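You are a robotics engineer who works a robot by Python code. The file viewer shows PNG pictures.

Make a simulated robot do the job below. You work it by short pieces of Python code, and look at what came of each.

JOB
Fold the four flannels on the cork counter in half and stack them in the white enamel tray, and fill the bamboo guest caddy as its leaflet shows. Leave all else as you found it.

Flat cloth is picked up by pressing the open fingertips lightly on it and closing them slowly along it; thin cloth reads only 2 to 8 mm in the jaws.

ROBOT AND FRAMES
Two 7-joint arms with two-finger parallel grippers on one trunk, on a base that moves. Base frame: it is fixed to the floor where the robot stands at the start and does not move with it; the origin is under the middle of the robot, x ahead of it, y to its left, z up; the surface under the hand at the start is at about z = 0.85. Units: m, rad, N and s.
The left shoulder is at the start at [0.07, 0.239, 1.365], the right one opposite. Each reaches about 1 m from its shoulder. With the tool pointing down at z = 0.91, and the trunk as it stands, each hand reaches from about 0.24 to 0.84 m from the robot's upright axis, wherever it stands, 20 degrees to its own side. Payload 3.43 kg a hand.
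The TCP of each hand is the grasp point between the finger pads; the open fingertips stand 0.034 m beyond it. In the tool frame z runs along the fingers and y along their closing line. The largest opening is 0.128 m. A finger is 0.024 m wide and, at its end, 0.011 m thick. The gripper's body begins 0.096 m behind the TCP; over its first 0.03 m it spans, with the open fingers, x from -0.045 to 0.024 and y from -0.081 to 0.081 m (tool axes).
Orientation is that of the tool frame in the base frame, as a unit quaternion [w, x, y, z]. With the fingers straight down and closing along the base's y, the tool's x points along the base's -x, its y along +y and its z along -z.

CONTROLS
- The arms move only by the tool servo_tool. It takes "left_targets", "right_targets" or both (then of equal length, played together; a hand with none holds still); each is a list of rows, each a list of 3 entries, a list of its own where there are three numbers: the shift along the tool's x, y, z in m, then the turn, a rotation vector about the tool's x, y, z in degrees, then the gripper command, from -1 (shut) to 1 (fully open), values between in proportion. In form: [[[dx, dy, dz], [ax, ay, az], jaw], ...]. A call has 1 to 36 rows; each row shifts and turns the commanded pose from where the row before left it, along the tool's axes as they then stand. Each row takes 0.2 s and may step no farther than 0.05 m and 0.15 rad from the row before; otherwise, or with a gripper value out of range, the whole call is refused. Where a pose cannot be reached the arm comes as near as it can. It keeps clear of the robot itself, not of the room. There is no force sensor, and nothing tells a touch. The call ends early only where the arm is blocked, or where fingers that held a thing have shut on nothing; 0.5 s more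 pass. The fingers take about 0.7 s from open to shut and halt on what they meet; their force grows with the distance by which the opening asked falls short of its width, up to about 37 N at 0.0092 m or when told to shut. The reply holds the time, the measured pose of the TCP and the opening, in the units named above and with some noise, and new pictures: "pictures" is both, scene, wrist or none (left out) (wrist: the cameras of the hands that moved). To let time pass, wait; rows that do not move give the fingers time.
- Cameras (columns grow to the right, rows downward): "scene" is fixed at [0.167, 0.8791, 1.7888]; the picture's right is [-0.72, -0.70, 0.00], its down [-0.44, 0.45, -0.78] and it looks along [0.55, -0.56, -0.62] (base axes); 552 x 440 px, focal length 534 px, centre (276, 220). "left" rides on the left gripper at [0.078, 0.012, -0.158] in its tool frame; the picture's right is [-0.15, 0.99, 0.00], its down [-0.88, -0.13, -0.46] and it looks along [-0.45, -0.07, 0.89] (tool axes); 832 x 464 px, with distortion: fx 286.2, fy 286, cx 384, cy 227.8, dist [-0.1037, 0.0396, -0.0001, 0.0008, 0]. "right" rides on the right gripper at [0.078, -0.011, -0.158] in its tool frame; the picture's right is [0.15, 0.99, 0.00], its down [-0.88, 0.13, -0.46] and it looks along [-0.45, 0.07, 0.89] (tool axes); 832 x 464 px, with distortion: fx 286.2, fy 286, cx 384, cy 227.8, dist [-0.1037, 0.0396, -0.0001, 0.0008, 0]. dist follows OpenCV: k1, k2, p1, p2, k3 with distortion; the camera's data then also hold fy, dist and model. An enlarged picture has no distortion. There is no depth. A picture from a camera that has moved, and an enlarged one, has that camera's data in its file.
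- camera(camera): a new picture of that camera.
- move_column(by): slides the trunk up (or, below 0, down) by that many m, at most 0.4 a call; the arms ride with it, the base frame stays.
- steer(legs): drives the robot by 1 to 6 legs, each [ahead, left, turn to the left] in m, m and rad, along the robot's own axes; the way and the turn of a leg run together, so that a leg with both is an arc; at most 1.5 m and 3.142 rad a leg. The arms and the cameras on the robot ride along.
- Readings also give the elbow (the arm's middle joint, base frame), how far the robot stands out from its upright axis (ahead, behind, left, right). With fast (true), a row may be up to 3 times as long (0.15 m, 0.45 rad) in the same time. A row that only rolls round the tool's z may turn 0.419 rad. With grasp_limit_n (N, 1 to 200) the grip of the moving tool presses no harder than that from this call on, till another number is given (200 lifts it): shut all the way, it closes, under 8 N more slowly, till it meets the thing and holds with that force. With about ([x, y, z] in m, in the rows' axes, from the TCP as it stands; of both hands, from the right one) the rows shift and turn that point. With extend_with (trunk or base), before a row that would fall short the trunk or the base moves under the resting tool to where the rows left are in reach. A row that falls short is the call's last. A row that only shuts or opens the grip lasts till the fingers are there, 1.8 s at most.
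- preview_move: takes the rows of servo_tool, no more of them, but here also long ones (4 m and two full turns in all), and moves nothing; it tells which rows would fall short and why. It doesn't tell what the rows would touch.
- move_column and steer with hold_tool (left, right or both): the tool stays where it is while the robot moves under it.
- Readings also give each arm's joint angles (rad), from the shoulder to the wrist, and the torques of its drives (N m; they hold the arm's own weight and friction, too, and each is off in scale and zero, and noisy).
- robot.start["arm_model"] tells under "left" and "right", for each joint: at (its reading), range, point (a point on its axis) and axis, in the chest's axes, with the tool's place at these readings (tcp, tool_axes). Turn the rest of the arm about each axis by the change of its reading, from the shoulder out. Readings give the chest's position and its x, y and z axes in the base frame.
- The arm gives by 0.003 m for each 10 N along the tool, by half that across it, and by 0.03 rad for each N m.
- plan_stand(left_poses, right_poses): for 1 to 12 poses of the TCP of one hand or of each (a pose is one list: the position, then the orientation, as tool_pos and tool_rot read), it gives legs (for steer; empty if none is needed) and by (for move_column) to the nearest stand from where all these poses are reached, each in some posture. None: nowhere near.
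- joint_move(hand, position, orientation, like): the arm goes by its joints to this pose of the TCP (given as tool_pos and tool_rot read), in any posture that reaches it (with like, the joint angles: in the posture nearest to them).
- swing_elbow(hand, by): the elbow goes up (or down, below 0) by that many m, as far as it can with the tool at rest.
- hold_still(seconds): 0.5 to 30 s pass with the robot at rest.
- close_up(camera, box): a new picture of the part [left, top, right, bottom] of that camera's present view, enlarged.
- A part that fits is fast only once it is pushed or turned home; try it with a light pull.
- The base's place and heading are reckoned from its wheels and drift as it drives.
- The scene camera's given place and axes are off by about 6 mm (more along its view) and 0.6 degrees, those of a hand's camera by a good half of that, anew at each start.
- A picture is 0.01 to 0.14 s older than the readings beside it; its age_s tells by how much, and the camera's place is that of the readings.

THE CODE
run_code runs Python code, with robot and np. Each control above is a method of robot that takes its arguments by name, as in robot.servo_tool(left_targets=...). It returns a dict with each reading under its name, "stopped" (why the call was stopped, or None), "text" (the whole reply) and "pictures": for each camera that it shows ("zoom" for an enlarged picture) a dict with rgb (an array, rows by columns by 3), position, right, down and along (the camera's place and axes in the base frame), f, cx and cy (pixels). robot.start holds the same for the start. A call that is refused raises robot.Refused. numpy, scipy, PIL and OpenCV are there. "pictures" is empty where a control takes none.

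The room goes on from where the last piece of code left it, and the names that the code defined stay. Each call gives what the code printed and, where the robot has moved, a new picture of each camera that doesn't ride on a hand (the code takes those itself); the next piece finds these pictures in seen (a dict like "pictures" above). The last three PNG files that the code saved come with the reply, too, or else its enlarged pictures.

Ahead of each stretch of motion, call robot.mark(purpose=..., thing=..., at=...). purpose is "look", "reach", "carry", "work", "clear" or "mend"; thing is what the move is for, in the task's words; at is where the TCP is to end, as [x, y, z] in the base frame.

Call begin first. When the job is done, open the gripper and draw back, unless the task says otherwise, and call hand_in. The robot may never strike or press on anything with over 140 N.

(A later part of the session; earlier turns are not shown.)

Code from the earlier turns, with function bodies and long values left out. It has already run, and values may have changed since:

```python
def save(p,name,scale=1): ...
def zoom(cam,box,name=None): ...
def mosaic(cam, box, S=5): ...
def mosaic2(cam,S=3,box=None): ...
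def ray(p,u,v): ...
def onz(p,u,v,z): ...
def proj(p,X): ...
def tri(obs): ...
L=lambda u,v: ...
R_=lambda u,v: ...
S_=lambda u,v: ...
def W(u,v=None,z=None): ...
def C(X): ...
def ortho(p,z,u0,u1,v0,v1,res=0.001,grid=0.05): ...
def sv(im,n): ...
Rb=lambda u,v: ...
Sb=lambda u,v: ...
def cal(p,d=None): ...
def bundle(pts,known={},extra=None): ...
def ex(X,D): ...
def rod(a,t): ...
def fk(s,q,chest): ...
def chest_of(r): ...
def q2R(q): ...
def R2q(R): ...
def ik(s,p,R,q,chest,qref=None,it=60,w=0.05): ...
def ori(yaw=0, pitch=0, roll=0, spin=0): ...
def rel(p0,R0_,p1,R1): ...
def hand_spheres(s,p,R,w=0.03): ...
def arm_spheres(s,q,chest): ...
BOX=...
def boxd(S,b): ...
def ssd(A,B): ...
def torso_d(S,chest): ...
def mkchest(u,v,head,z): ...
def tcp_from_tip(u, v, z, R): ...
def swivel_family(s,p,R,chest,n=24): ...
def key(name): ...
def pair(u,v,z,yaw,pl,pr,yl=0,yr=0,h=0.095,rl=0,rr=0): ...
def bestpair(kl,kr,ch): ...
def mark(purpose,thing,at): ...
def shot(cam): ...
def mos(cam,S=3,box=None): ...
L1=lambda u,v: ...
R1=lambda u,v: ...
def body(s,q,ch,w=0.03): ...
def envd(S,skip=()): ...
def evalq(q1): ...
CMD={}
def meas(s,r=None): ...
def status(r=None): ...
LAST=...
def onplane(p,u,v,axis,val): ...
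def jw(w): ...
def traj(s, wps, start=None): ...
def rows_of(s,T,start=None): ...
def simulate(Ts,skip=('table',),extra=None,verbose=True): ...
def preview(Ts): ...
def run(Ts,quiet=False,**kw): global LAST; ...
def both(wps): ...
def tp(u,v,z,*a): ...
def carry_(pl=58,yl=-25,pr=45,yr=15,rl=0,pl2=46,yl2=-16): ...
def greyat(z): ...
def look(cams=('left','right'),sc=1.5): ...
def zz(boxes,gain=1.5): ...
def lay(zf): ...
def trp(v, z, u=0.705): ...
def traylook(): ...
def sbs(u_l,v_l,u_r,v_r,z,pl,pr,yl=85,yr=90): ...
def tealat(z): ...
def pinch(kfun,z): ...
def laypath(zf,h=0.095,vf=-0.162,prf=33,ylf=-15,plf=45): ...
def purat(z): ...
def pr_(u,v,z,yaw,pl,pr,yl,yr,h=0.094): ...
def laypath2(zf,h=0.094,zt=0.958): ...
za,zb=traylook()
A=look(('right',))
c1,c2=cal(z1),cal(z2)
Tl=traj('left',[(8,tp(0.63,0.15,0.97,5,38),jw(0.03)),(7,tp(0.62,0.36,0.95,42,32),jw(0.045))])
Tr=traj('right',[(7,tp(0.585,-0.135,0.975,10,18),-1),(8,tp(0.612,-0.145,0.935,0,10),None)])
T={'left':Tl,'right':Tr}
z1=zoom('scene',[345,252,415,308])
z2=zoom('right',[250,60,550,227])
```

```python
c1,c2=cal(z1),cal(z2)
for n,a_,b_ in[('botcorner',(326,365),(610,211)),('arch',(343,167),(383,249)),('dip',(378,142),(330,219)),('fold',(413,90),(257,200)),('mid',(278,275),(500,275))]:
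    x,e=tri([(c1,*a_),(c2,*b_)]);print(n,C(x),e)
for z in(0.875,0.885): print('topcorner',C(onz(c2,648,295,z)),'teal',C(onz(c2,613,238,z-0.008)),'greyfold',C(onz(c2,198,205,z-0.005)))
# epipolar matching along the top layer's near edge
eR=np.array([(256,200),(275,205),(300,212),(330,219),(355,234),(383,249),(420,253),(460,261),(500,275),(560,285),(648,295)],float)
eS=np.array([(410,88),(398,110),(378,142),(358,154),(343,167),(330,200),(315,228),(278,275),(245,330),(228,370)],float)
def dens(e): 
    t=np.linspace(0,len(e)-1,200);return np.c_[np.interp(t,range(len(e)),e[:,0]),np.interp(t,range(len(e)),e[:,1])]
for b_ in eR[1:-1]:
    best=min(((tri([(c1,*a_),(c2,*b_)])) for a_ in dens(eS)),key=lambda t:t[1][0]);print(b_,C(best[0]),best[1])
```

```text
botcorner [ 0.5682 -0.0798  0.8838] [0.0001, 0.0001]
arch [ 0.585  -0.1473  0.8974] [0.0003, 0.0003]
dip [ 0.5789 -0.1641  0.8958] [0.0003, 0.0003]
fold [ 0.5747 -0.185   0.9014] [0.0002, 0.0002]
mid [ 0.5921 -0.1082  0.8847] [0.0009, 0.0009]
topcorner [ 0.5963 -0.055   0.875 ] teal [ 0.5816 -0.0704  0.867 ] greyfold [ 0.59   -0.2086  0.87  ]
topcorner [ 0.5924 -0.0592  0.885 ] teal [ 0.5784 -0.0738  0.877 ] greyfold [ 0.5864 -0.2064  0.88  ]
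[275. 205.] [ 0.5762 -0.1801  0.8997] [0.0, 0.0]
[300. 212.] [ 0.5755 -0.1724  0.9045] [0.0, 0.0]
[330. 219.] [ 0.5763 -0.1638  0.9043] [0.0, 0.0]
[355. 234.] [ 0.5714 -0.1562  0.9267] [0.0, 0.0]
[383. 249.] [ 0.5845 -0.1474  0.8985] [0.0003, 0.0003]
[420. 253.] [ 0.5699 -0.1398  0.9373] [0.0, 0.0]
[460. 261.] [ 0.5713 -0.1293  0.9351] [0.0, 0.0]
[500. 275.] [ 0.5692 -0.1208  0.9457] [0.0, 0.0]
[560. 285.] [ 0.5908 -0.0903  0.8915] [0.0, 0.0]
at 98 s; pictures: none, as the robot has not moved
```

```python
def R1only(wps): return {'right':traj('right',wps)}
T=R1only([(5,tp(0.608,-0.152,0.893,0,8),None)]);mark('mend','purple flannel',T['right'][-1][0]);run(T)
def two():
    z1=zoom('scene',[345,252,415,308]);z1['cam']='scene';sv(np.clip(z1['rgb']*2.0,0,255).astype('uint8'),'b.png')
    z2=zoom('right',[250,80,580,264]);z2['cam']='right';sv(np.clip(z2['rgb']*1.6,0,255).astype('uint8'),'a.png');return cal(z1),cal(z2)
c1,c2=two()
```

```text
t 99.2 stopped None chest z 1.3657
left [0.6068 0.3485 0.9843] err mm [ 0.2  0.6 -0.9] deg [-0.1 -0.1  0. ] w 0.0454 q [0.693, 0.695, -0.922, 2.059, 0.407, -1.916, 1.611] elb [0.32 0.54 1.11]
right [ 0.6036 -0.1521  0.9281] err mm [ 0.4 -0.1 -0.2] deg [-0.3 -0.2 -0. ] w 0.0 q [1.461, 0.651, -1.99, 1.848, 1.176, -1.1, 1.34] elb [ 0.45 -0.43  1.31]
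at 99 s; pictures: scene, b.png, a.png
```

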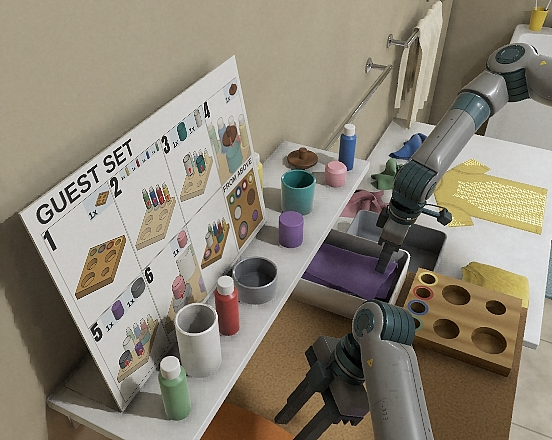

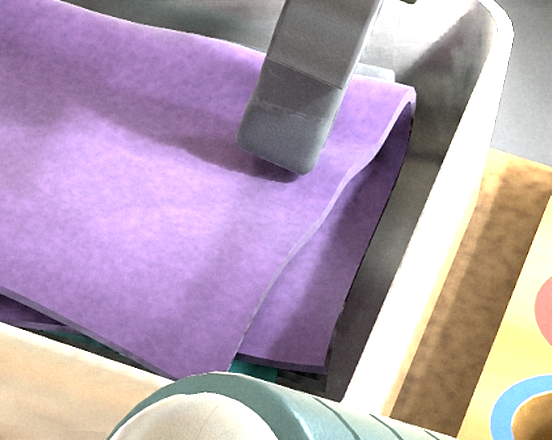

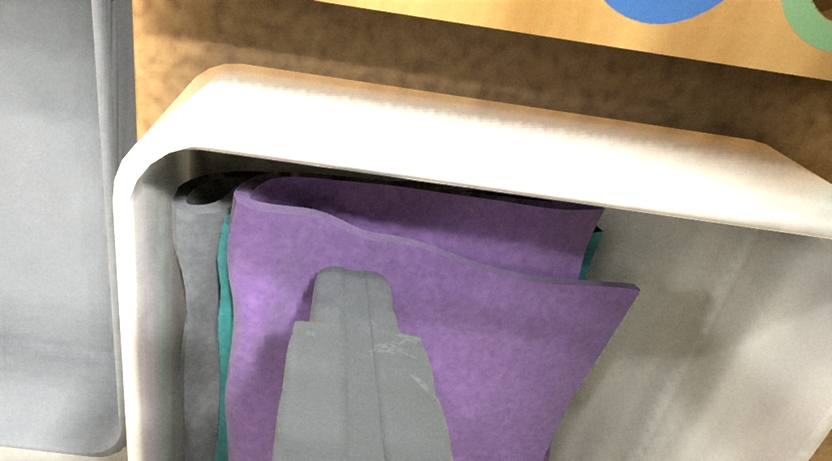

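```python
T=R1only([(1,tp(0.608,-0.153,0.8895,0,8),None),(5,tp(0.600,-0.175,0.8905,0,8),None)]);simulate(T);mark('mend','purple flannel',T['right'][-1][0]);run(T)
c1,c2=two()
```

```text
{'r:shelf': (0.035, 0), 'r:trayR': (0.01, 5), 'r:trayN': (0.028, 5)}
right n 6 max step 0.007 m 0.0 deg end q [ 1.46  0.7  -2.    1.86  1.17 -1.08  1.31] limit margin [1.51 1.05 0.57 0.65 1.68 0.92 1.67]
t 100.8 stopped None chest z 1.3657
left [0.6067 0.3486 0.9843] err mm [ 0.1  0.6 -0.9] deg [-0.1 -0.1  0. ] w 0.0454 q [0.693, 0.695, -0.922, 2.059, 0.407, -1.916, 1.611] elb [0.32 0.54 1.11]
right [ 0.5952 -0.1747  0.9256] err mm [-0.1  0.3 -0.2] deg [ 0.1 -0.   0. ] w 0.0 q [1.456, 0.709, -1.993, 1.876, 1.164, -1.086, 1.314] elb [ 0.43 -0.45  1.31]
at 101 s; pictures: scene, b.png, a.png
```

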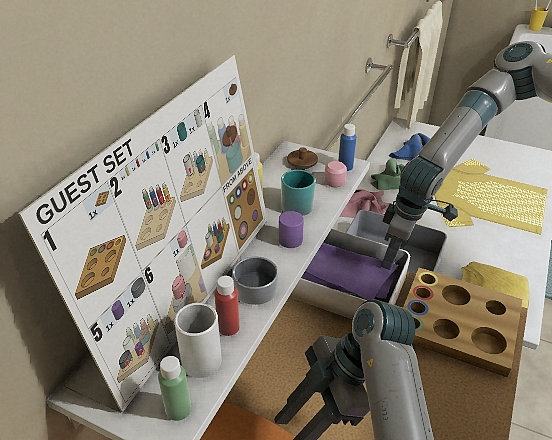

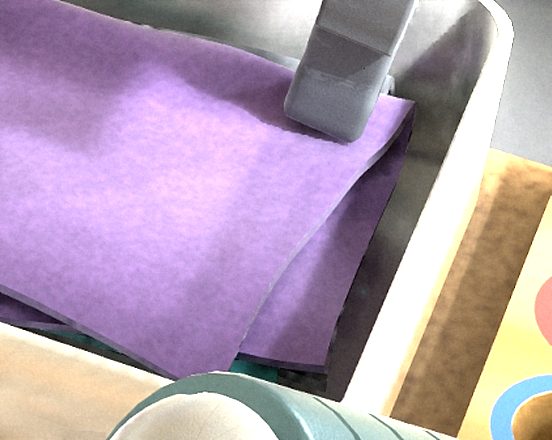

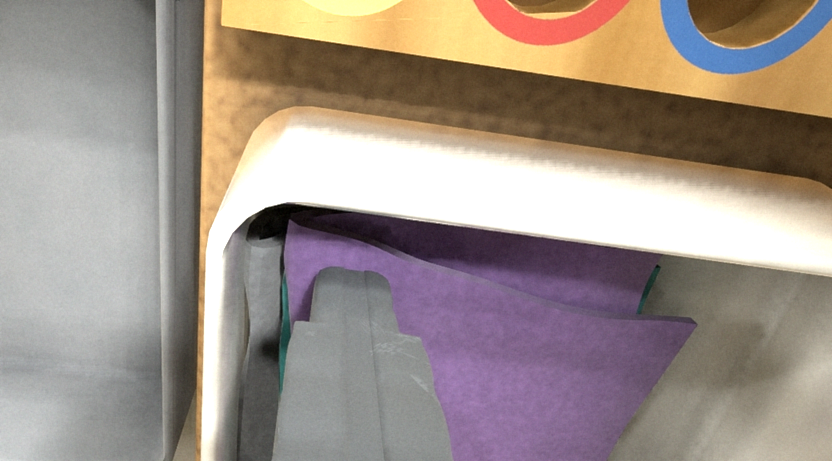

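```python
T=R1only([(2,tp(0.603,-0.166,0.908,0,8),None),(3,tp(0.614,-0.122,0.903,0,8),None),(3,tp(0.614,-0.118,0.8815,0,8),None),(4,tp(0.607,-0.131,0.882,0,8),None)]);simulate(T);mark('mend','purple flannel',T['right'][-1][0]);run(T)
c1,c2=two();print(LAST['right_joint torques'])
```

```text
{'r:shelf': (0.028, 4), 'r:trayR': (0.013, 0), 'r:trayN': (0.029, 0), 'r:items': (0.044, 4)}
right n 12 max step 0.020 m 0.0 deg end q [ 1.43  0.6  -1.98  1.81  1.17 -1.1   1.36] limit margin [1.49 0.97 0.58 0.64 1.65 0.88 1.64]
t 103.6 stopped None chest z 1.3639
left [0.6072 0.3487 0.9841] err mm [ 0.6  0.8 -1.1] deg [-0.1 -0.1  0. ] w 0.0454 q [0.695, 0.695, -0.92, 2.061, 0.408, -1.92, 1.611] elb [0.33 0.54 1.11]
right [ 0.6026 -0.1306  0.9167] err mm [ 0.3  0.4 -0.6] deg [ 0.1 -0.1  0. ] w 0.0 q [1.445, 0.604, -1.995, 1.829, 1.168, -1.091, 1.377] elb [ 0.46 -0.41  1.3 ]
[34.17, 1.48, 5.22, 1.47, 0.07, -0.26, -0.37]
at 104 s; pictures: scene, b.png, a.png
```

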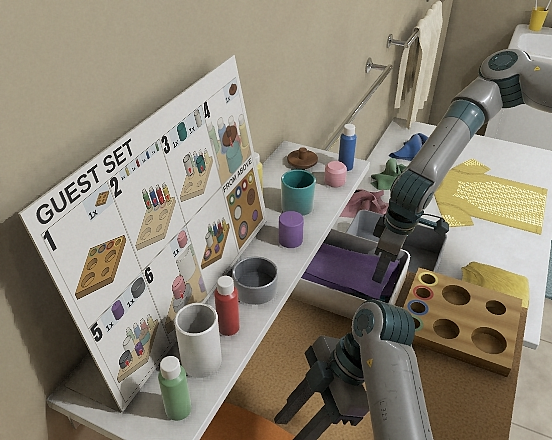

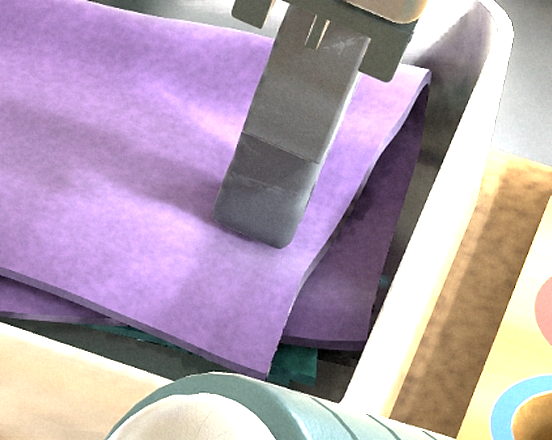

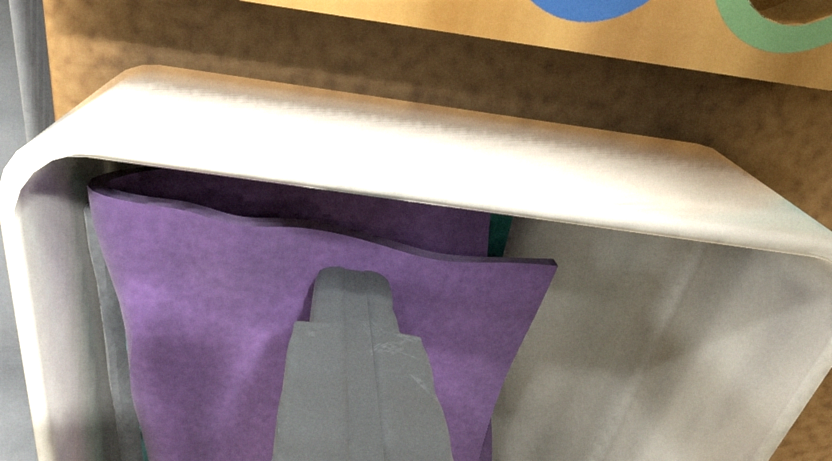

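```python
x,e=tri([(c1,266,372),(c2,556,266)]);print('top corner',C(x),e);zc=x[2]
print('bottom corner',C(onz(c1,363,341,0.882)),'teal corner',C(onz(c1,316,378,0.871)),C(onz(c1,316,378,0.866)))
for uv in[(489,215),(488,253),(491,440)]: print('bottom edge',C(onz(c2,*uv,0.880)))
for uv in[(511,217),(503,254)]: print('teal edge',C(onz(c2,*uv,0.868)))
for uv in[(530,320),(510,370),(490,420)]: print('top edge',C(onz(c2,*uv,zc)))
print('fold',C(tri([(c1,431,72),(c2,89,186)])[0]))
```

```text
top corner [ 0.5829 -0.0698  0.8835] [0.0001, 0.0001]
bottom corner [ 0.5613 -0.0955  0.882 ] teal corner [ 0.5711 -0.0858  0.871 ] [ 0.5719 -0.0905  0.866 ]
bottom edge [ 0.5717 -0.0924  0.88  ]
bottom edge [ 0.5832 -0.0895  0.88  ]
bottom edge [ 0.6535 -0.0694  0.88  ]
teal edge [ 0.5758 -0.0824  0.868 ]
teal edge [ 0.588  -0.0814  0.868 ]
top edge [ 0.6016 -0.0718  0.8835]
top edge [ 0.6208 -0.0726  0.8835]
top edge [ 0.642  -0.0734  0.8835]
fold [ 0.5725 -0.1997  0.8974]
at 104 s; pictures: none, as the robot has not moved
```

```python
def cp(u,v,z,roll=16): return tp(u,v,z,0,5,roll)
T=R1only([(2,tp(0.606,-0.128,0.905,0,8,3),None),(4,cp(0.591,-0.087,0.905),jw(0.05)),(2,None,None),(3,cp(0.591,-0.087,0.8805),None)]);simulate(T);preview(T)
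mark('mend','purple flannel',T['right'][-1][0]);run(T);c1,c2=two()
```

```text
{'r:shelf': (0.036, 0), 'r:trayL': (0.011, 10), 'r:trayN': (0.018, 10)}
right n 11 max step 0.017 m 4.5 deg end q [ 1.46  0.32 -2.04  1.7   1.26 -1.36  1.49] limit margin [1.47 0.72 0.52 0.67 1.57 0.62 1.51]
PREVIEW: every row is in reach
t 106.4 stopped None chest z 1.3639
left [0.6072 0.3491 0.984 ] err mm [ 0.6  1.2 -1.2] deg [-0.1 -0.1  0. ] w 0.0454 q [0.695, 0.695, -0.92, 2.061, 0.408, -1.92, 1.611] elb [0.33 0.54 1.11]
right [ 0.5885 -0.0767  0.9134] err mm [ 0.4  0.9 -0.7] deg [-0.1 -0.   0. ] w 0.05 q [1.457, 0.326, -2.04, 1.719, 1.248, -1.361, 1.499] elb [ 0.5 -0.3  1.3]
at 106 s; pictures: scene, b.png, a.png
```

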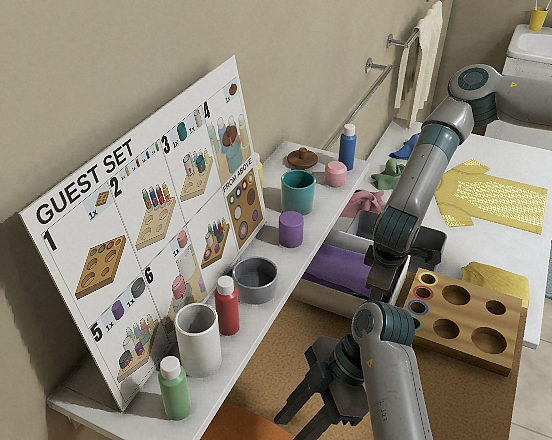

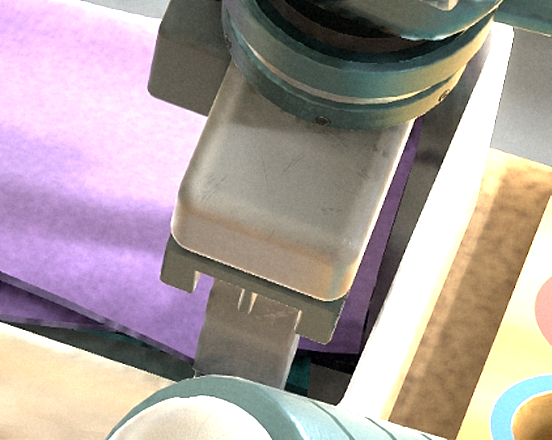

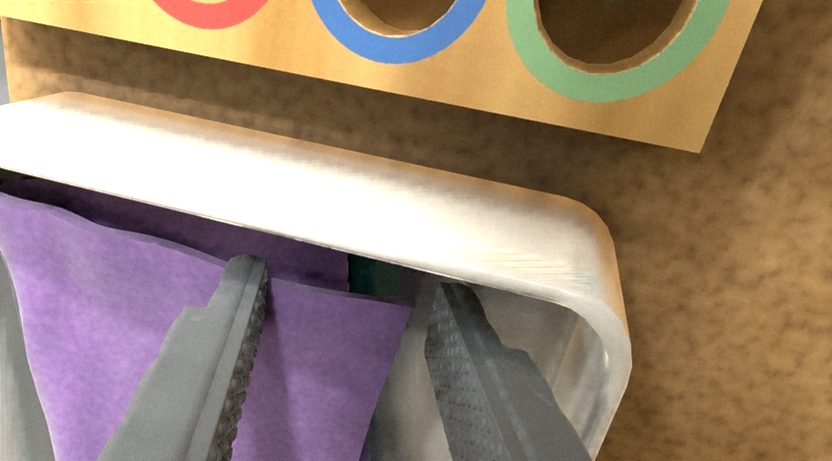

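```python
run(R1only([(4,None,jw(0.016)),(1,None,-1)]));c1,c2=two()
```

```text
t 108.3 stopped None chest z 1.3639
left [0.6073 0.3491 0.984 ] err mm [ 0.7  1.2 -1.2] deg [-0.1 -0.1  0. ] w 0.0454 q [0.695, 0.695, -0.92, 2.061, 0.408, -1.92, 1.611] elb [0.33 0.54 1.11]
right [ 0.5885 -0.0771  0.9138] err mm [ 0.4  0.5 -0.3] deg [-0.1  0.2  0. ] w 0.0022 q [1.457, 0.326, -2.039, 1.716, 1.253, -1.365, 1.494] elb [ 0.5 -0.3  1.3]
at 108 s; pictures: scene, b.png, a.png
```

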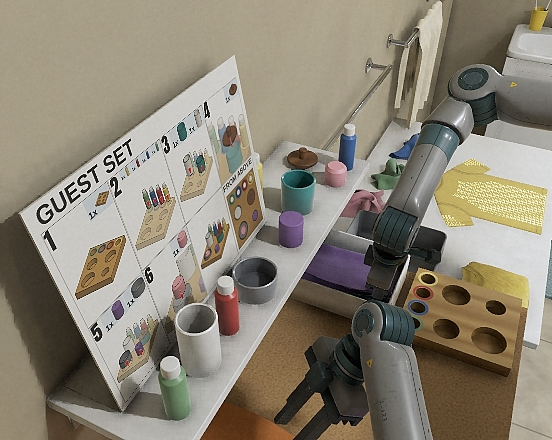

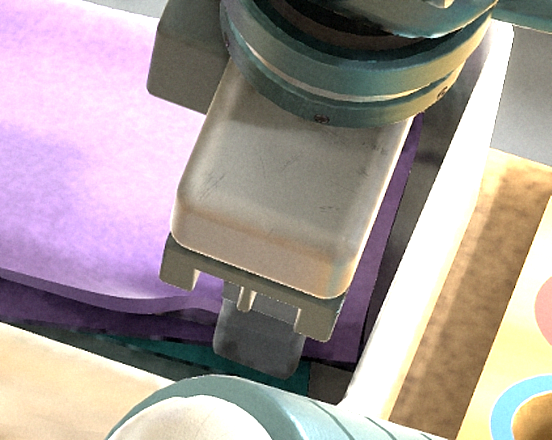

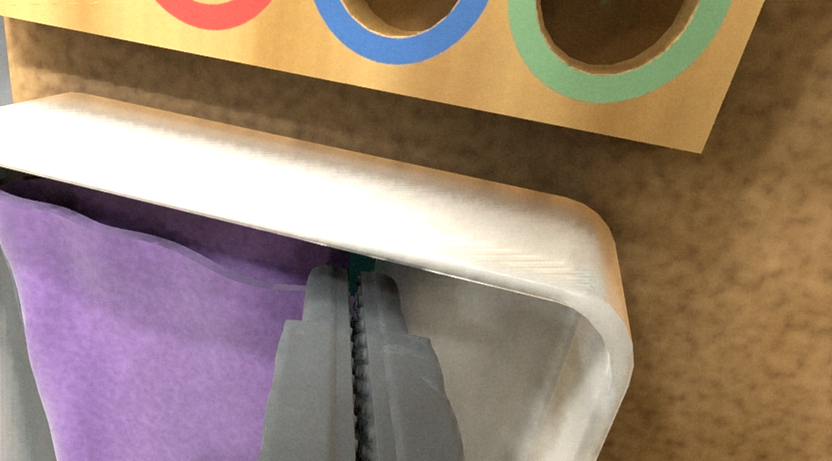

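```python
T=R1only([(3,tp(0.586,-0.094,0.912,0,4,10),None),(3,tp(0.574,-0.103,0.918,0,1,2),None),(4,tp(0.574,-0.099,0.888,0,0,0),None)]);simulate(T)
mark('mend','purple flannel',T['right'][-1][0]);run(T);c1,c2=two()
```

```text
{'r:shelf': (0.031, 9), 'r:trayL': (0.038, 0), 'r:trayN': (0.006, 9), 'r:caddy': (0.038, 9), 'r:items': (0.048, 8)}
right n 10 max step 0.015 m 3.4 deg end q [ 1.43  0.54 -1.95  1.79  1.34 -1.16  1.33] limit margin [1.47 0.74 0.54 0.67 1.51 0.65 1.52]
t 110.9 stopped None chest z 1.3642
left [0.6072 0.3486 0.9842] err mm [ 0.5  0.7 -1. ] deg [-0.1 -0.1  0. ] w 0.0454 q [0.695, 0.695, -0.922, 2.061, 0.408, -1.92, 1.611] elb [0.33 0.54 1.11]
right [ 0.5738 -0.0991  0.9211] err mm [-0.2 -0.1 -0.9] deg [-0.1 -0.2 -0. ] w 0.0022 q [1.431, 0.545, -1.951, 1.808, 1.323, -1.166, 1.342] elb [ 0.47 -0.39  1.3 ]
at 111 s; pictures: scene, b.png, a.png
```

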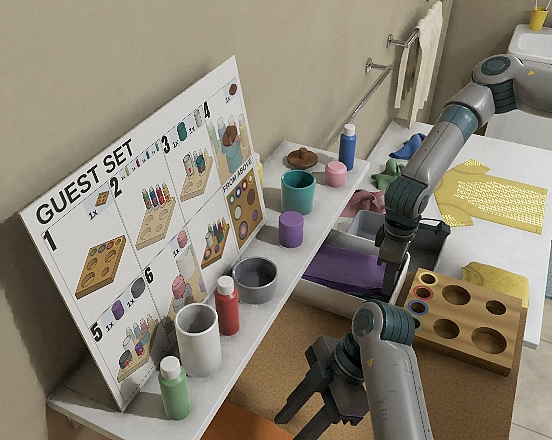

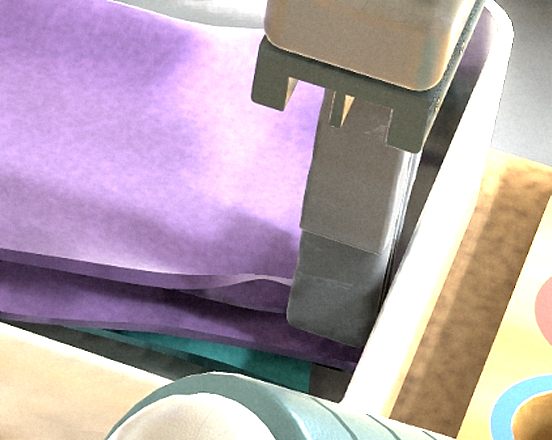

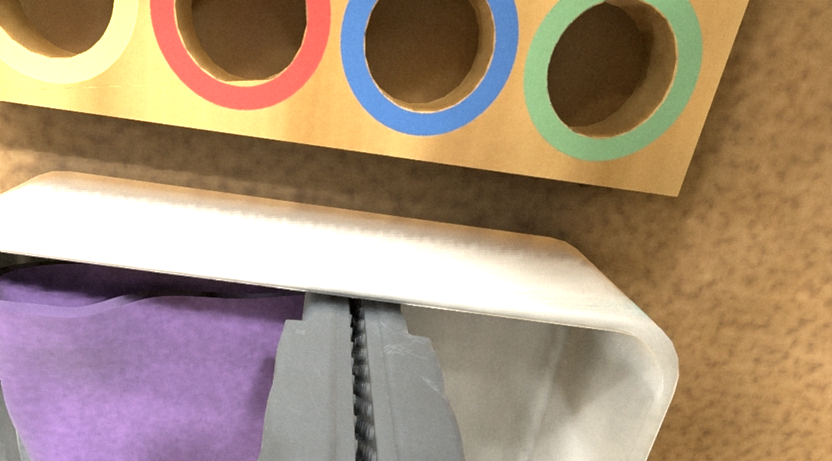

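```python
MR4=mos('right',3)
T=R1only([(1,None,jw(0.016)),(3,tp(0.577,-0.097,0.93,0,5,0),None),(4,tp(0.585,-0.075,0.965,8,20,0),None)]);simulate(T)
mark('clear','purple flannel',T['right'][-1][0]);run(T)
z1=zoom('scene',[300,235,415,327]);z1['cam']='scene';sv(np.clip(z1['rgb']*2.0,0,255).astype('uint8'),'b.png')
z2=zoom('right',[230,70,560,254]);z2['cam']='right';sv(np.clip(z2['rgb']*1.6,0,255).astype('uint8'),'a.png');c1,c2=cal(z1),cal(z2)
```

```text
{'r:shelf': (0.031, 0), 'r:trayN': (0.006, 0), 'r:caddy': (0.038, 0), 'r:items': (0.048, 0)}
right n 8 max step 0.018 m 5.7 deg end q [ 1.54  0.58 -1.96  2.11  0.96 -1.22  1.57] limit margin [1.43 0.94 0.61 0.4  1.53 0.78 1.43]
t 118.0 stopped None chest z 1.3652
left [0.6073 0.3488 0.9839] err mm [ 0.7  0.8 -1.3] deg [-0.1 -0.1  0. ] w 0.0454 q [0.693, 0.693, -0.922, 2.058, 0.407, -1.916, 1.611] elb [0.32 0.54 1.11]
right [ 0.5733 -0.076   1.0001] err mm [-0.2  0.7 -1. ] deg [-0.2 -0.1 -0.3] w 0.0162 q [1.538, 0.579, -1.963, 2.128, 0.942, -1.227, 1.588] elb [ 0.46 -0.4   1.34]
at 118 s; pictures: scene, b.png, a.png
```

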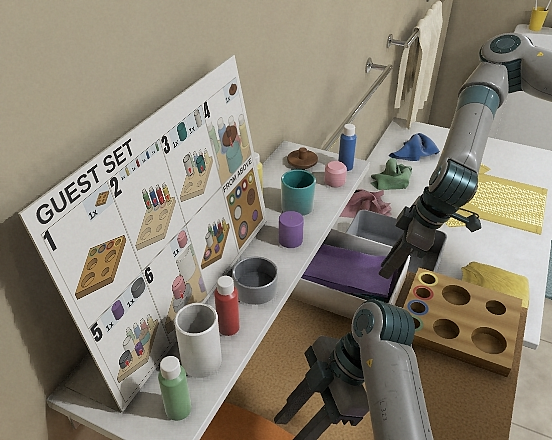

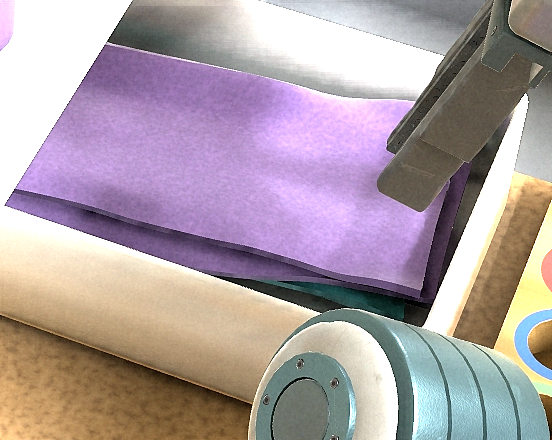

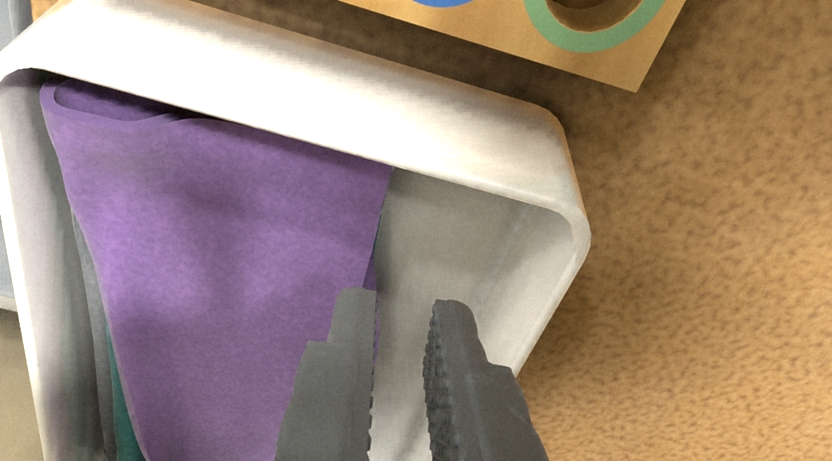

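```python
def orat(z,pl=43,pr=48): return (tp(0.696,0.521,z,85,pl),tp(0.6925,0.331,z,88,pr))
Tl=[(8,tp(0.63,0.46,0.92,68,36),jw(0.06)),(7,tp(0.675,0.51,0.885,82,42),None),(3,orat(0.868)[0],None),(3,orat(0.8515)[0],None)]
Tr=[(8,tp(0.59,0.14,0.955,50,42),jw(0.04)),(7,tp(0.665,0.305,0.89,83,48),jw(0.06)),(3,orat(0.868)[1],None),(3,orat(0.8515)[1],None)]
TO={'left':traj('left',Tl),'right':traj('right',Tr)};simulate(TO);preview(TO)
upO=[(3,(tp(0.693,0.52,0.88,83,44),tp(0.6895,0.332,0.88,88,49)),-1),(5,pr_(0.615,0.415,0.965,80,40,46,-12,4),None)]
crO=[(7,pr_(0.59,0.29,0.985,48,40,42,-20,10),None),(6,pr_(0.645,0.15,0.98,17,50,41,-26,14),None),(5,pr_(0.695,0.055,0.968,0,60,43,-26,15),None)]
X2=upO+crO
T={'left':traj('left',Tl+[(n,k[0],j) for n,k,j in X2]),'right':traj('right',Tr+[(n,k[1],j) for n,k,j in X2])};simulate(T);preview(T)
```

```text
{'l:shelf': (0.011, 12), 'l:items': (0.032, 12), 'r:shelf': (-0.003, 15), 'r:trayL': (0.039, 3), 'r:trayN': (0.043, 2), 'r:items': (0.018, 15), 'r:torso': (0.031, 20), 'arms': (0.026, 20), 'right IK': (-0.002, 15)}
left n 21 max step 0.016 m 4.4 deg end q [ 0.77  0.51 -0.89  1.21  0.17 -1.78  1.91] limit margin [1.82 0.91 1.65 0.47 2.45 0.05 1.09]
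right n 21 max step 0.033 m 7.8 deg end q [ 1.31 -0.31 -2.55  0.58  0.33  0.57  1.42] limit margin [1.43 0.09 0.02 0.37 1.93 0.79 1.43]
PREVIEW: every row is in reach
{'l:shelf': (-0.006, 25), 'l:items': (0.016, 25), 'r:shelf': (-0.013, 24), 'r:trayL': (0.039, 3), 'r:trayN': (0.043, 2), 'r:items': (0.008, 25), 'r:torso': (0.031, 20), 'arms': (0.023, 22), 'right IK': (-0.002, 15)}
left n 47 max step 0.034 m 7.0 deg end q [ 0.86  0.46 -1.22  1.68  0.18 -0.84  0.92] limit margin [1.82 0.86 1.35 0.4  2.45 0.03 1.09]
right n 47 max step 0.033 m 7.8 deg end q [ 1.55  0.25 -2.16  2.13  0.44 -1.32  2.01] limit margin [1.26 0.09 0.02 0.35 1.93 0.68 0.99]
PREVIEW: every row is in reach
at 118 s; pictures: scene
```

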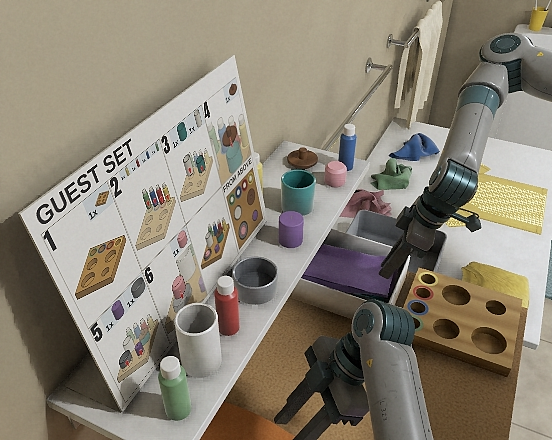

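```python
def orat(z,pl=45,pr=52): return (tp(0.696,0.521,z,83,pl),tp(0.6925,0.331,z,85,pr))
for zc in(1.365,1.28):
    ch=chest_of(LAST);ch=(ch[0]+[0,0,zc-ch[0][2]],ch[1]);print(zc)
    for s,k in zip(('left','right'),orat(0.8515)):
        for q in sorted([q for q in swivel_family(s,*k,ch,40) if q[5]<0],key=lambda q:q[2])[::2]:
            S=body(s,q,ch,0.06);print(s,np.round(q,2),envd(S,('table',)),round(torso_d(S[:-2],ch).min(),3),np.round(C(fk(s,q,ch)[2][3]),2))
print(ssd(hand_spheres('left',*orat(0.8515)[0],0.06),hand_spheres('right',*orat(0.8515)[1],0.06)))
```

```text
1.365
left [ 0.89  0.58 -1.21  1.23  0.37 -1.74  2.07] ('shelf', 0.055) 0.134 [0.39 0.49 1.14]
left [ 0.71  0.48 -0.79  1.23  0.04 -1.79  1.83] ('shelf', 0.058) 0.116 [0.36 0.46 1.08]
left [ 0.67  0.44 -0.68  1.23 -0.06 -1.78  1.76] ('shelf', 0.058) 0.108 [0.35 0.45 1.07]
left [ 0.65  0.42 -0.63  1.23 -0.11 -1.78  1.73] ('shelf', 0.058) 0.105 [0.35 0.44 1.06]
left [ 0.59  0.32 -0.41  1.23 -0.31 -1.75  1.58] ('shelf', 0.057) 0.088 [0.34 0.4  1.04]
left [ 0.56 -0.08  0.28  1.23 -0.94 -1.45  1.18] ('shelf', 0.058) 0.02 [0.34 0.26 1.02]
left [ 0.66 -0.27  0.65  1.23 -1.23 -1.22  1.05] ('shelf', 0.059) -0.003 [0.37 0.19 1.05]
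right [ 1.02 -0.14 -1.49  0.68  1.96 -0.63 -1.17] ('shelf', 0.065) 0.032 [ 0.45 -0.1   1.15]
right [ 0.96 -0.15 -1.31  0.68  1.76 -0.7  -1.13] ('shelf', 0.072) 0.027 [ 0.44 -0.1   1.13]
right [ 0.84 -0.21 -0.9   0.68  1.34 -0.86 -1.14] ('trayL', 0.076) 0.012 [ 0.41 -0.08  1.1 ]
right [ 0.83 -0.22 -0.86  0.68  1.3  -0.88 -1.15] ('trayL', 0.076) 0.01 [ 0.41 -0.08  1.1 ]
right [ 0.74 -0.33 -0.41  0.68  0.89 -1.04 -1.25] ('trayL', 0.077) -0.009 [ 0.38 -0.04  1.09]
1.28
left [ 0.99  0.65 -1.2   1.41  0.44 -1.89  2.05] ('shelf', 0.059) 0.147 [0.39 0.52 1.09]
left [ 0.79  0.55 -0.81  1.41  0.12 -1.96  1.8 ] ('shelf', 0.058) 0.129 [0.37 0.49 1.03]
left [ 0.75  0.52 -0.73  1.41  0.04 -1.96  1.74] ('shelf', 0.058) 0.125 [0.37 0.48 1.02]
left [ 0.73  0.5  -0.67  1.41 -0.01 -1.96  1.7 ] ('shelf', 0.057) 0.12 [0.37 0.47 1.01]
left [ 0.65  0.37 -0.43  1.41 -0.26 -1.94  1.5 ] ('shelf', 0.057) 0.099 [0.36 0.43 0.98]
left [ 0.6  -0.03  0.17  1.41 -0.87 -1.66  1.06] ('shelf', 0.059) 0.031 [0.36 0.28 0.94]
left [ 0.69 -0.26  0.55  1.41 -1.18 -1.39  0.9 ] ('shelf', 0.06) 0.0 [0.38 0.19 0.97]
left [ 0.78 -0.38  0.8   1.41 -1.35 -1.21  0.84] ('shelf', 0.061) -0.004 [0.39 0.15 1.01]
right [ 1.15 -0.04 -1.55  0.96  1.83 -0.61 -0.83] ('shelf', 0.072) 0.056 [ 0.48 -0.15  1.11]
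right [ 1.04 -0.05 -1.3   0.96  1.57 -0.75 -0.8 ] ('trayN', 0.059) 0.047 [ 0.46 -0.14  1.07]
right [ 0.88 -0.13 -0.92  0.96  1.24 -0.97 -0.85] ('trayN', 0.029) 0.026 [ 0.43 -0.11  1.03]
right [ 0.87 -0.14 -0.88  0.96  1.2  -0.99 -0.86] ('trayN', 0.028) 0.024 [ 0.43 -0.11  1.02]
right [ 0.75 -0.29 -0.49  0.96  0.87 -1.19 -0.99] ('trayL', 0.03) -0.004 [ 0.39 -0.06  1.  ]
right [ 0.71 -0.38 -0.27  0.96  0.69 -1.28 -1.09] ('trayL', 0.044) -0.018 [ 0.37 -0.03  1.  ]
0.02187682628859572
at 118 s; pictures: none, as the robot has not moved
```

```python
ch=chest_of(LAST)
preR=tp(0.575,0.13,0.965,52,44)
Tr=[(7,tp(0.655,0.29,0.885,78,52),jw(0.06)),(3,orat(0.866)[1],None),(3,orat(0.8515)[1],None)]
Tl=[(7,tp(0.655,0.49,0.885,74,44),jw(0.06)),(3,orat(0.866)[0],None),(3,orat(0.8515)[0],None)]
TT=traj('right',Tr,start=preR);q,e=ik('right',*orat(0.8515)[1],[0.98,-0.15,-1.35,0.68,1.8,-0.7,-1.13],ch)
for p,R,j in TT[::-1]+[(preR[0],preR[1],0)]: q,e=ik('right',p,R,q,ch)
qpre=q;print(np.round(q,2),e,C(fk('right',q,ch)[2][3]))
qn=np.array(LAST['right_joint angles']);So=body('left',np.array(LAST['left_joint angles']),ch,0.05)
for t in np.linspace(0,1,9):
    q=qn+(qpre-qn)*t;S=body('right',q,ch);print(C(fk('right',q,ch)[0]),envd(S),round(ssd(S,So),3),round(boxd(S,BOX['shelf']).min(),3))
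# dry run of the rest from that posture
import copy
sav=(LAST,dict(CMD));LAST=dict(LAST);LAST['right_joint angles']=list(qpre);CMD['right']=preR
upO=[(3,(tp(0.685,0.52,0.877,82,46),tp(0.6815,0.332,0.877,85,52)),-1),(5,pr_(0.585,0.41,0.965,76,41,47,-12,4),None)]
crO=[(7,pr_(0.57,0.29,0.985,46,40,42,-22,10),None),(6,pr_(0.635,0.15,0.98,17,50,41,-26,14),None),(5,pr_(0.695,0.055,0.968,0,60,43,-26,15),None)]
X2=upO+crO+laypath2(0.918)
T={'left':traj('left',Tl+[(n,k[0],j) for n,k,j in X2]),'right':traj('right',Tr+[(n,k[1],j) for n,k,j in X2])};simulate(T)
LAST,CMD=sav[0],sav[1]
```

```text
[ 0.94  0.45 -1.41  2.07  0.54 -1.1   0.7 ] 0.00013352741910831593 [ 0.4191 -0.3521  1.1344]
[ 0.5708 -0.0773  1.0025] ('trayN', 0.046) 0.222 0.095
[ 0.5684 -0.0459  0.9966] ('trayL', 0.038) 0.202 0.099
[ 0.5656 -0.016   0.9927] ('trayL', 0.035) 0.185 0.103
[0.5629 0.012  0.9906] ('trayL', 0.032) 0.17 0.108
[0.5605 0.0377 0.9901] ('trayL', 0.045) 0.155 0.112
[0.5589 0.0608 0.991 ] ('trayL', 0.065) 0.142 0.114
[0.5582 0.0809 0.9929] ('trayL', 0.086) 0.131 0.114
[0.5587 0.0978 0.9953] ('trayL', 0.104) 0.122 0.113
[0.5605 0.1113 0.9978] ('shelf', 0.112) 0.116 0.112
{'l:shelf': (0.014, 17), 'l:trayL': (0.04, 41), 'l:trayR': (0.019, 52), 'l:trayF': (0.044, 52), 'l:items': (0.036, 17), 'l:brR4': (0.043, 52), 'l:torso': (0.021, 52), 'r:shelf': (0.031, 17), 'r:trayL': (0.04, 41), 'r:trayR': (0.014, 52), 'r:trayN': (0.036, 52), 'r:torso': (0.031, 12), 'arms': (0.021, 52)}
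left n 53 max step 0.034 m 6.5 deg end q [ 0.93 -0.16 -1.23  1.04  0.16 -0.98  0.94] limit margin [1.8  0.24 1.33 0.34 2.47 0.02 1.1 ]
right n 53 max step 0.039 m 5.2 deg end q [ 1.07  0.88 -1.61  2.14  0.46 -1.19  1.33] limit margin [1.62 0.26 0.68 0.27 0.93 0.44 1.55]
at 118 s; pictures: none, as the robot has not moved
```

```python
mark('reach','orange flannel',orat(0.8515)[1][0])
r=robot.joint_move(hand='right',position=list(map(float,preR[0])),orientation=R2q(preR[1]),like=list(map(float,qpre)));LAST=r;CMD['right']=preR;status()
Tl=[(7,tp(0.65,0.49,0.882,74,44),jw(0.06)),(3,orat(0.865)[0],None),(3,orat(0.8515)[0],None)]
TO={'left':traj('left',Tl),'right':traj('right',Tr)};QS=simulate(TO);preview(TO)
ch=chest_of(LAST);cl=min(boxd(body(s,q[s],ch,0.06),BOX['shelf']).min() for q in QS for s in q)
if cl>0.025 and r['stopped'] is None:
    run(TO);A=look()
```

```text
t 120.2 stopped None chest z 1.3652
left [0.6072 0.3491 0.984 ] err mm [ 0.6  1.2 -1.2] deg [-0.1 -0.1  0. ] w 0.0454 q [0.693, 0.693, -0.922, 2.058, 0.407, -1.916, 1.611] elb [0.32 0.54 1.11]
right [0.5606 0.1116 0.9979] err mm [0.1 0.2 0.1] deg [-0.3 -0.  -0. ] w 0.0162 q [0.929, 0.449, -1.388, 2.08, 0.541, -1.124, 0.691] elb [ 0.41 -0.35  1.13]
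{'l:shelf': (0.039, 8), 'r:torso': (0.031, 12), 'arms': (0.021, 9)}
left n 13 max step 0.027 m 6.5 deg end q [ 0.75  0.51 -0.9   1.23  0.13 -1.78  1.9 ] limit margin [1.81 0.91 1.63 0.48 2.47 0.09 1.1 ]
right n 13 max step 0.037 m 5.2 deg end q [ 1.01 -0.14 -1.45  0.68  1.92 -0.65 -1.16] limit margin [1.84 0.26 0.85 0.47 0.95 0.93 1.84]
PREVIEW: every row is in reach
t 123.2 stopped None chest z 1.365
left [0.6934 0.4983 0.8851] err mm [0.4 1.2 1.1] deg [ 0.1 -0.2  0. ] w 0.0605 q [0.752, 0.518, -0.904, 1.255, 0.127, -1.794, 1.908] elb [0.37 0.47 1.1 ]
right [0.69   0.3053 0.8833] err mm [-0.2  1.   1.4] deg [ 0.2 -0.1 -0.1] w 0.0605 q [0.995, -0.122, -1.419, 0.723, 1.85, -0.648, -1.115] elb [ 0.45 -0.11  1.14]
at 123 s; pictures: scene, l.png, r.png
```

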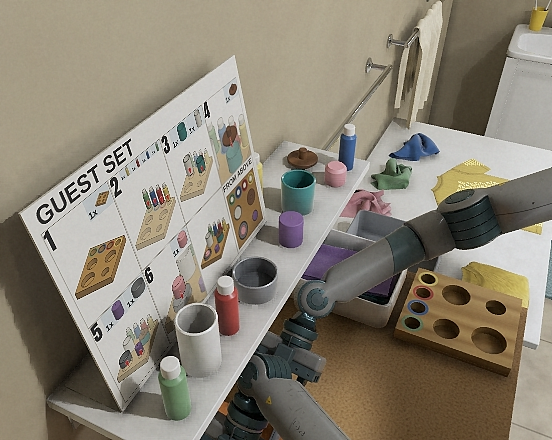

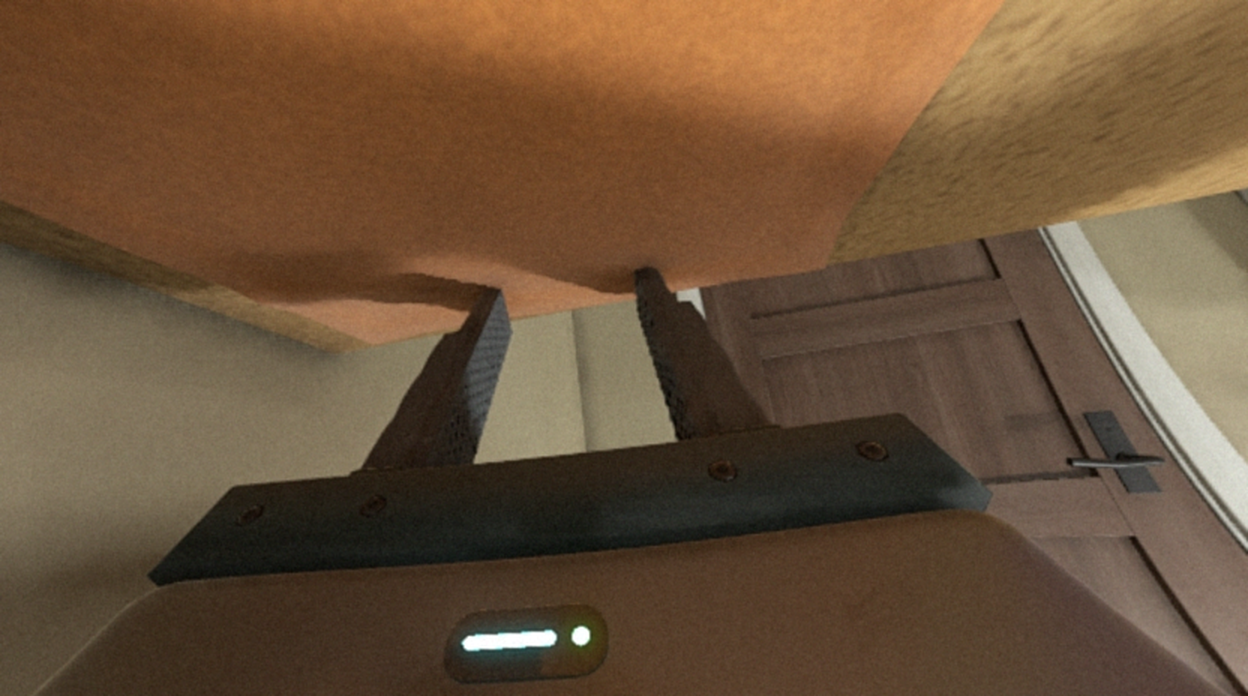

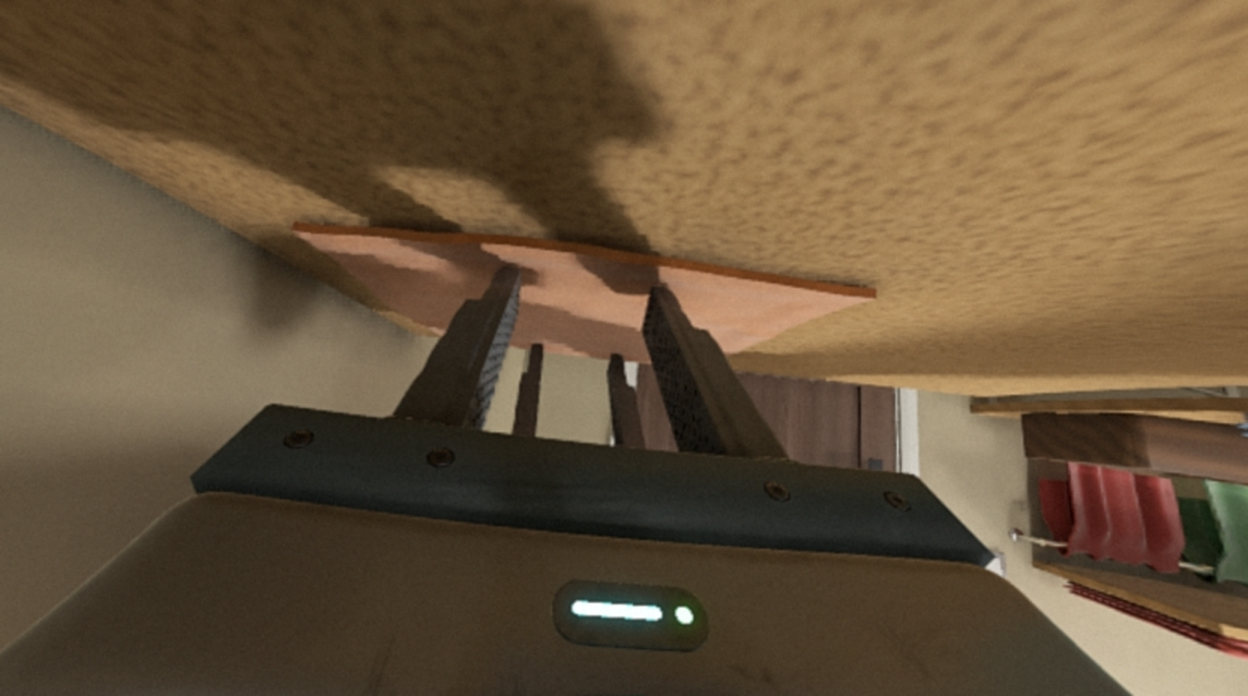

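```python
a=cal(A['left']);b=cal(A['right'])
print([onplane(a,x/1.5,y/1.5,1,v) for x,y,v in[(372,345,0.5433),(828,267,0.5505)]],[onplane(b,x/1.5,y/1.5,1,v) for x,y,v in[(293,231,0.2975),(876,297,0.303)]])
mark('work','orange flannel',orat(0.851)[0][0]);pinch(orat,0.8513);A=look()
```

```text
[array([0.8266, 0.5433, 0.8529]), array([0.5702, 0.5505, 0.8517])] [array([0.8198, 0.2975, 0.8533]), array([0.564 , 0.303 , 0.8527])]
t 131.5 stopped None chest z 1.3648
left [0.694  0.4976 0.8849] err mm [1.  0.5 1.6] deg [ 0.5 -0.3  0.2] w 0.0058 q [0.752, 0.515, -0.906, 1.25, 0.122, -1.796, 1.911] elb [0.37 0.47 1.1 ]
right [0.6903 0.3055 0.883 ] err mm [0.1 1.2 1.8] deg [0.5 0.  0.2] w 0.0083 q [0.991, -0.124, -1.408, 0.717, 1.854, -0.651, -1.127] elb [ 0.45 -0.11  1.14]
at 132 s; pictures: scene, l.png, r.png
```

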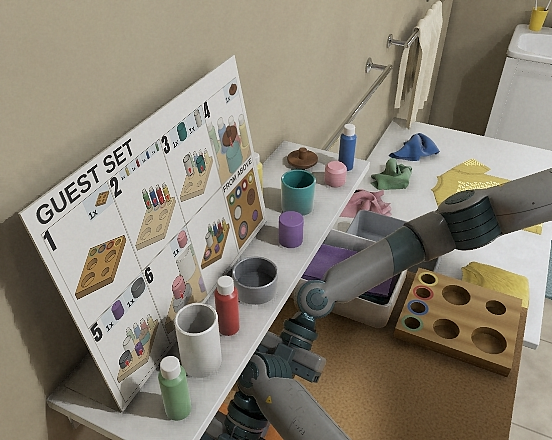

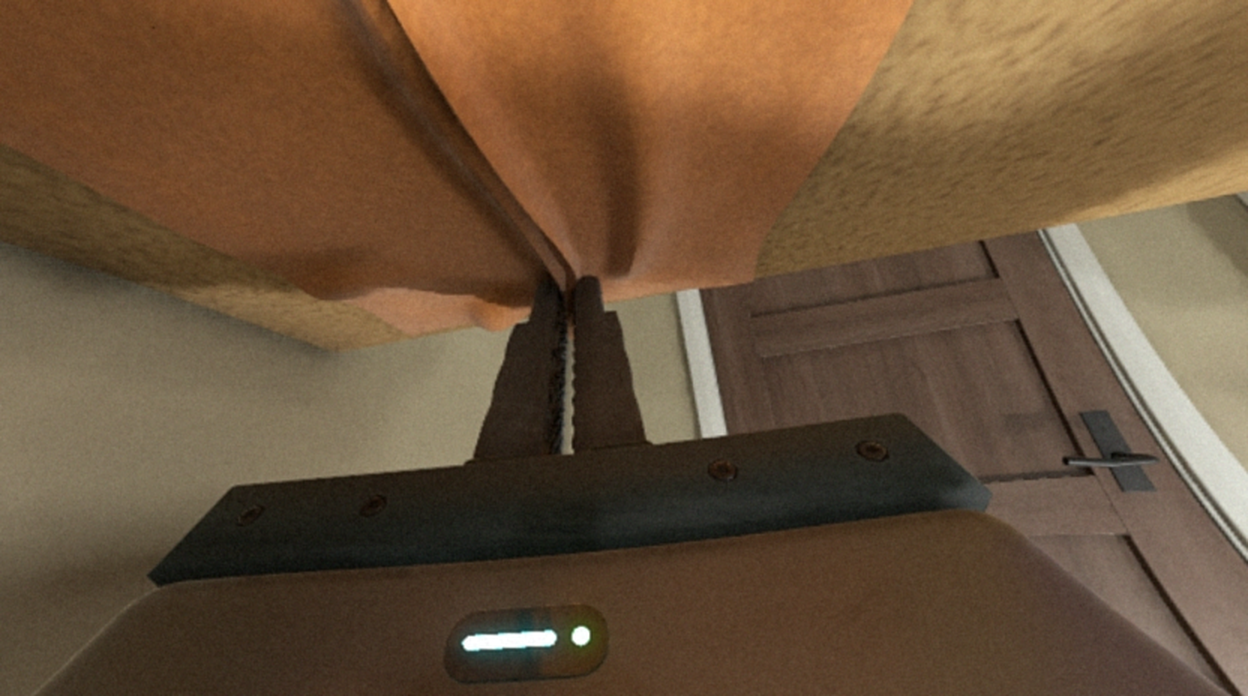

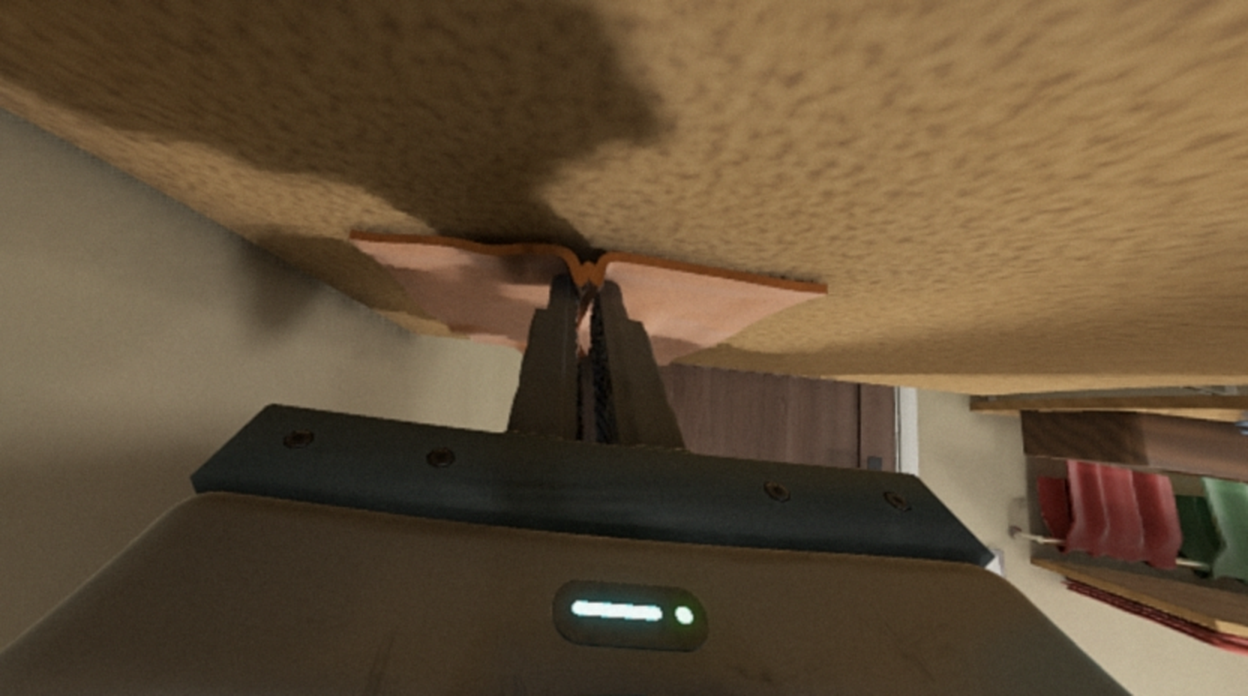

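```python
a=cal(A['left']);b=cal(A['right'])
print([onplane(a,x/1.5,y/1.5,1,v) for x,y,v in[(404,333,0.5433),(752,279,0.5505)]],[onplane(b,x/1.5,y/1.5,1,v) for x,y,v in[(351,239,0.2975),(827,293,0.303)]])
zz([('left',[240,110,540,277]),('right',[290,120,490,232])])
upO=[(2,(tp(0.69,0.52,0.868,82,46),tp(0.6865,0.332,0.868,85,52)),-1),(4,pr_(0.625,0.418,0.91,79,44,50,-9,2),None),(4,pr_(0.565,0.40,0.978,72,38,46,-14,5),None)]
crO=[(7,pr_(0.565,0.28,0.985,44,37,41,-22,10),None),(6,pr_(0.635,0.15,0.98,17,50,41,-26,14),None),(5,pr_(0.695,0.055,0.968,0,60,43,-26,15),None)]
T=both(upO+crO);simulate(T);preview(T)
```

```text
[array([0.8053, 0.5433, 0.8494]), array([0.6088, 0.5505, 0.8506])] [array([0.792 , 0.2975, 0.8542]), array([0.5863, 0.303 , 0.8534])]
{'l:shelf': (0.03, 3), 'r:torso': (0.032, 0), 'arms': (0.024, 1)}
left n 28 max step 0.035 m 6.1 deg end q [ 0.84  0.45 -1.19  1.68  0.19 -0.84  0.9 ] limit margin [1.79 0.85 1.37 0.34 2.45 0.04 1.1 ]
right n 28 max step 0.031 m 4.3 deg end q [ 0.99  0.39 -1.51  2.13  0.29 -1.57  1.37] limit margin [1.76 0.27 0.8  0.32 1.01 0.43 1.63]
PREVIEW: every row is in reach
at 132 s; pictures: scene, z.png
```

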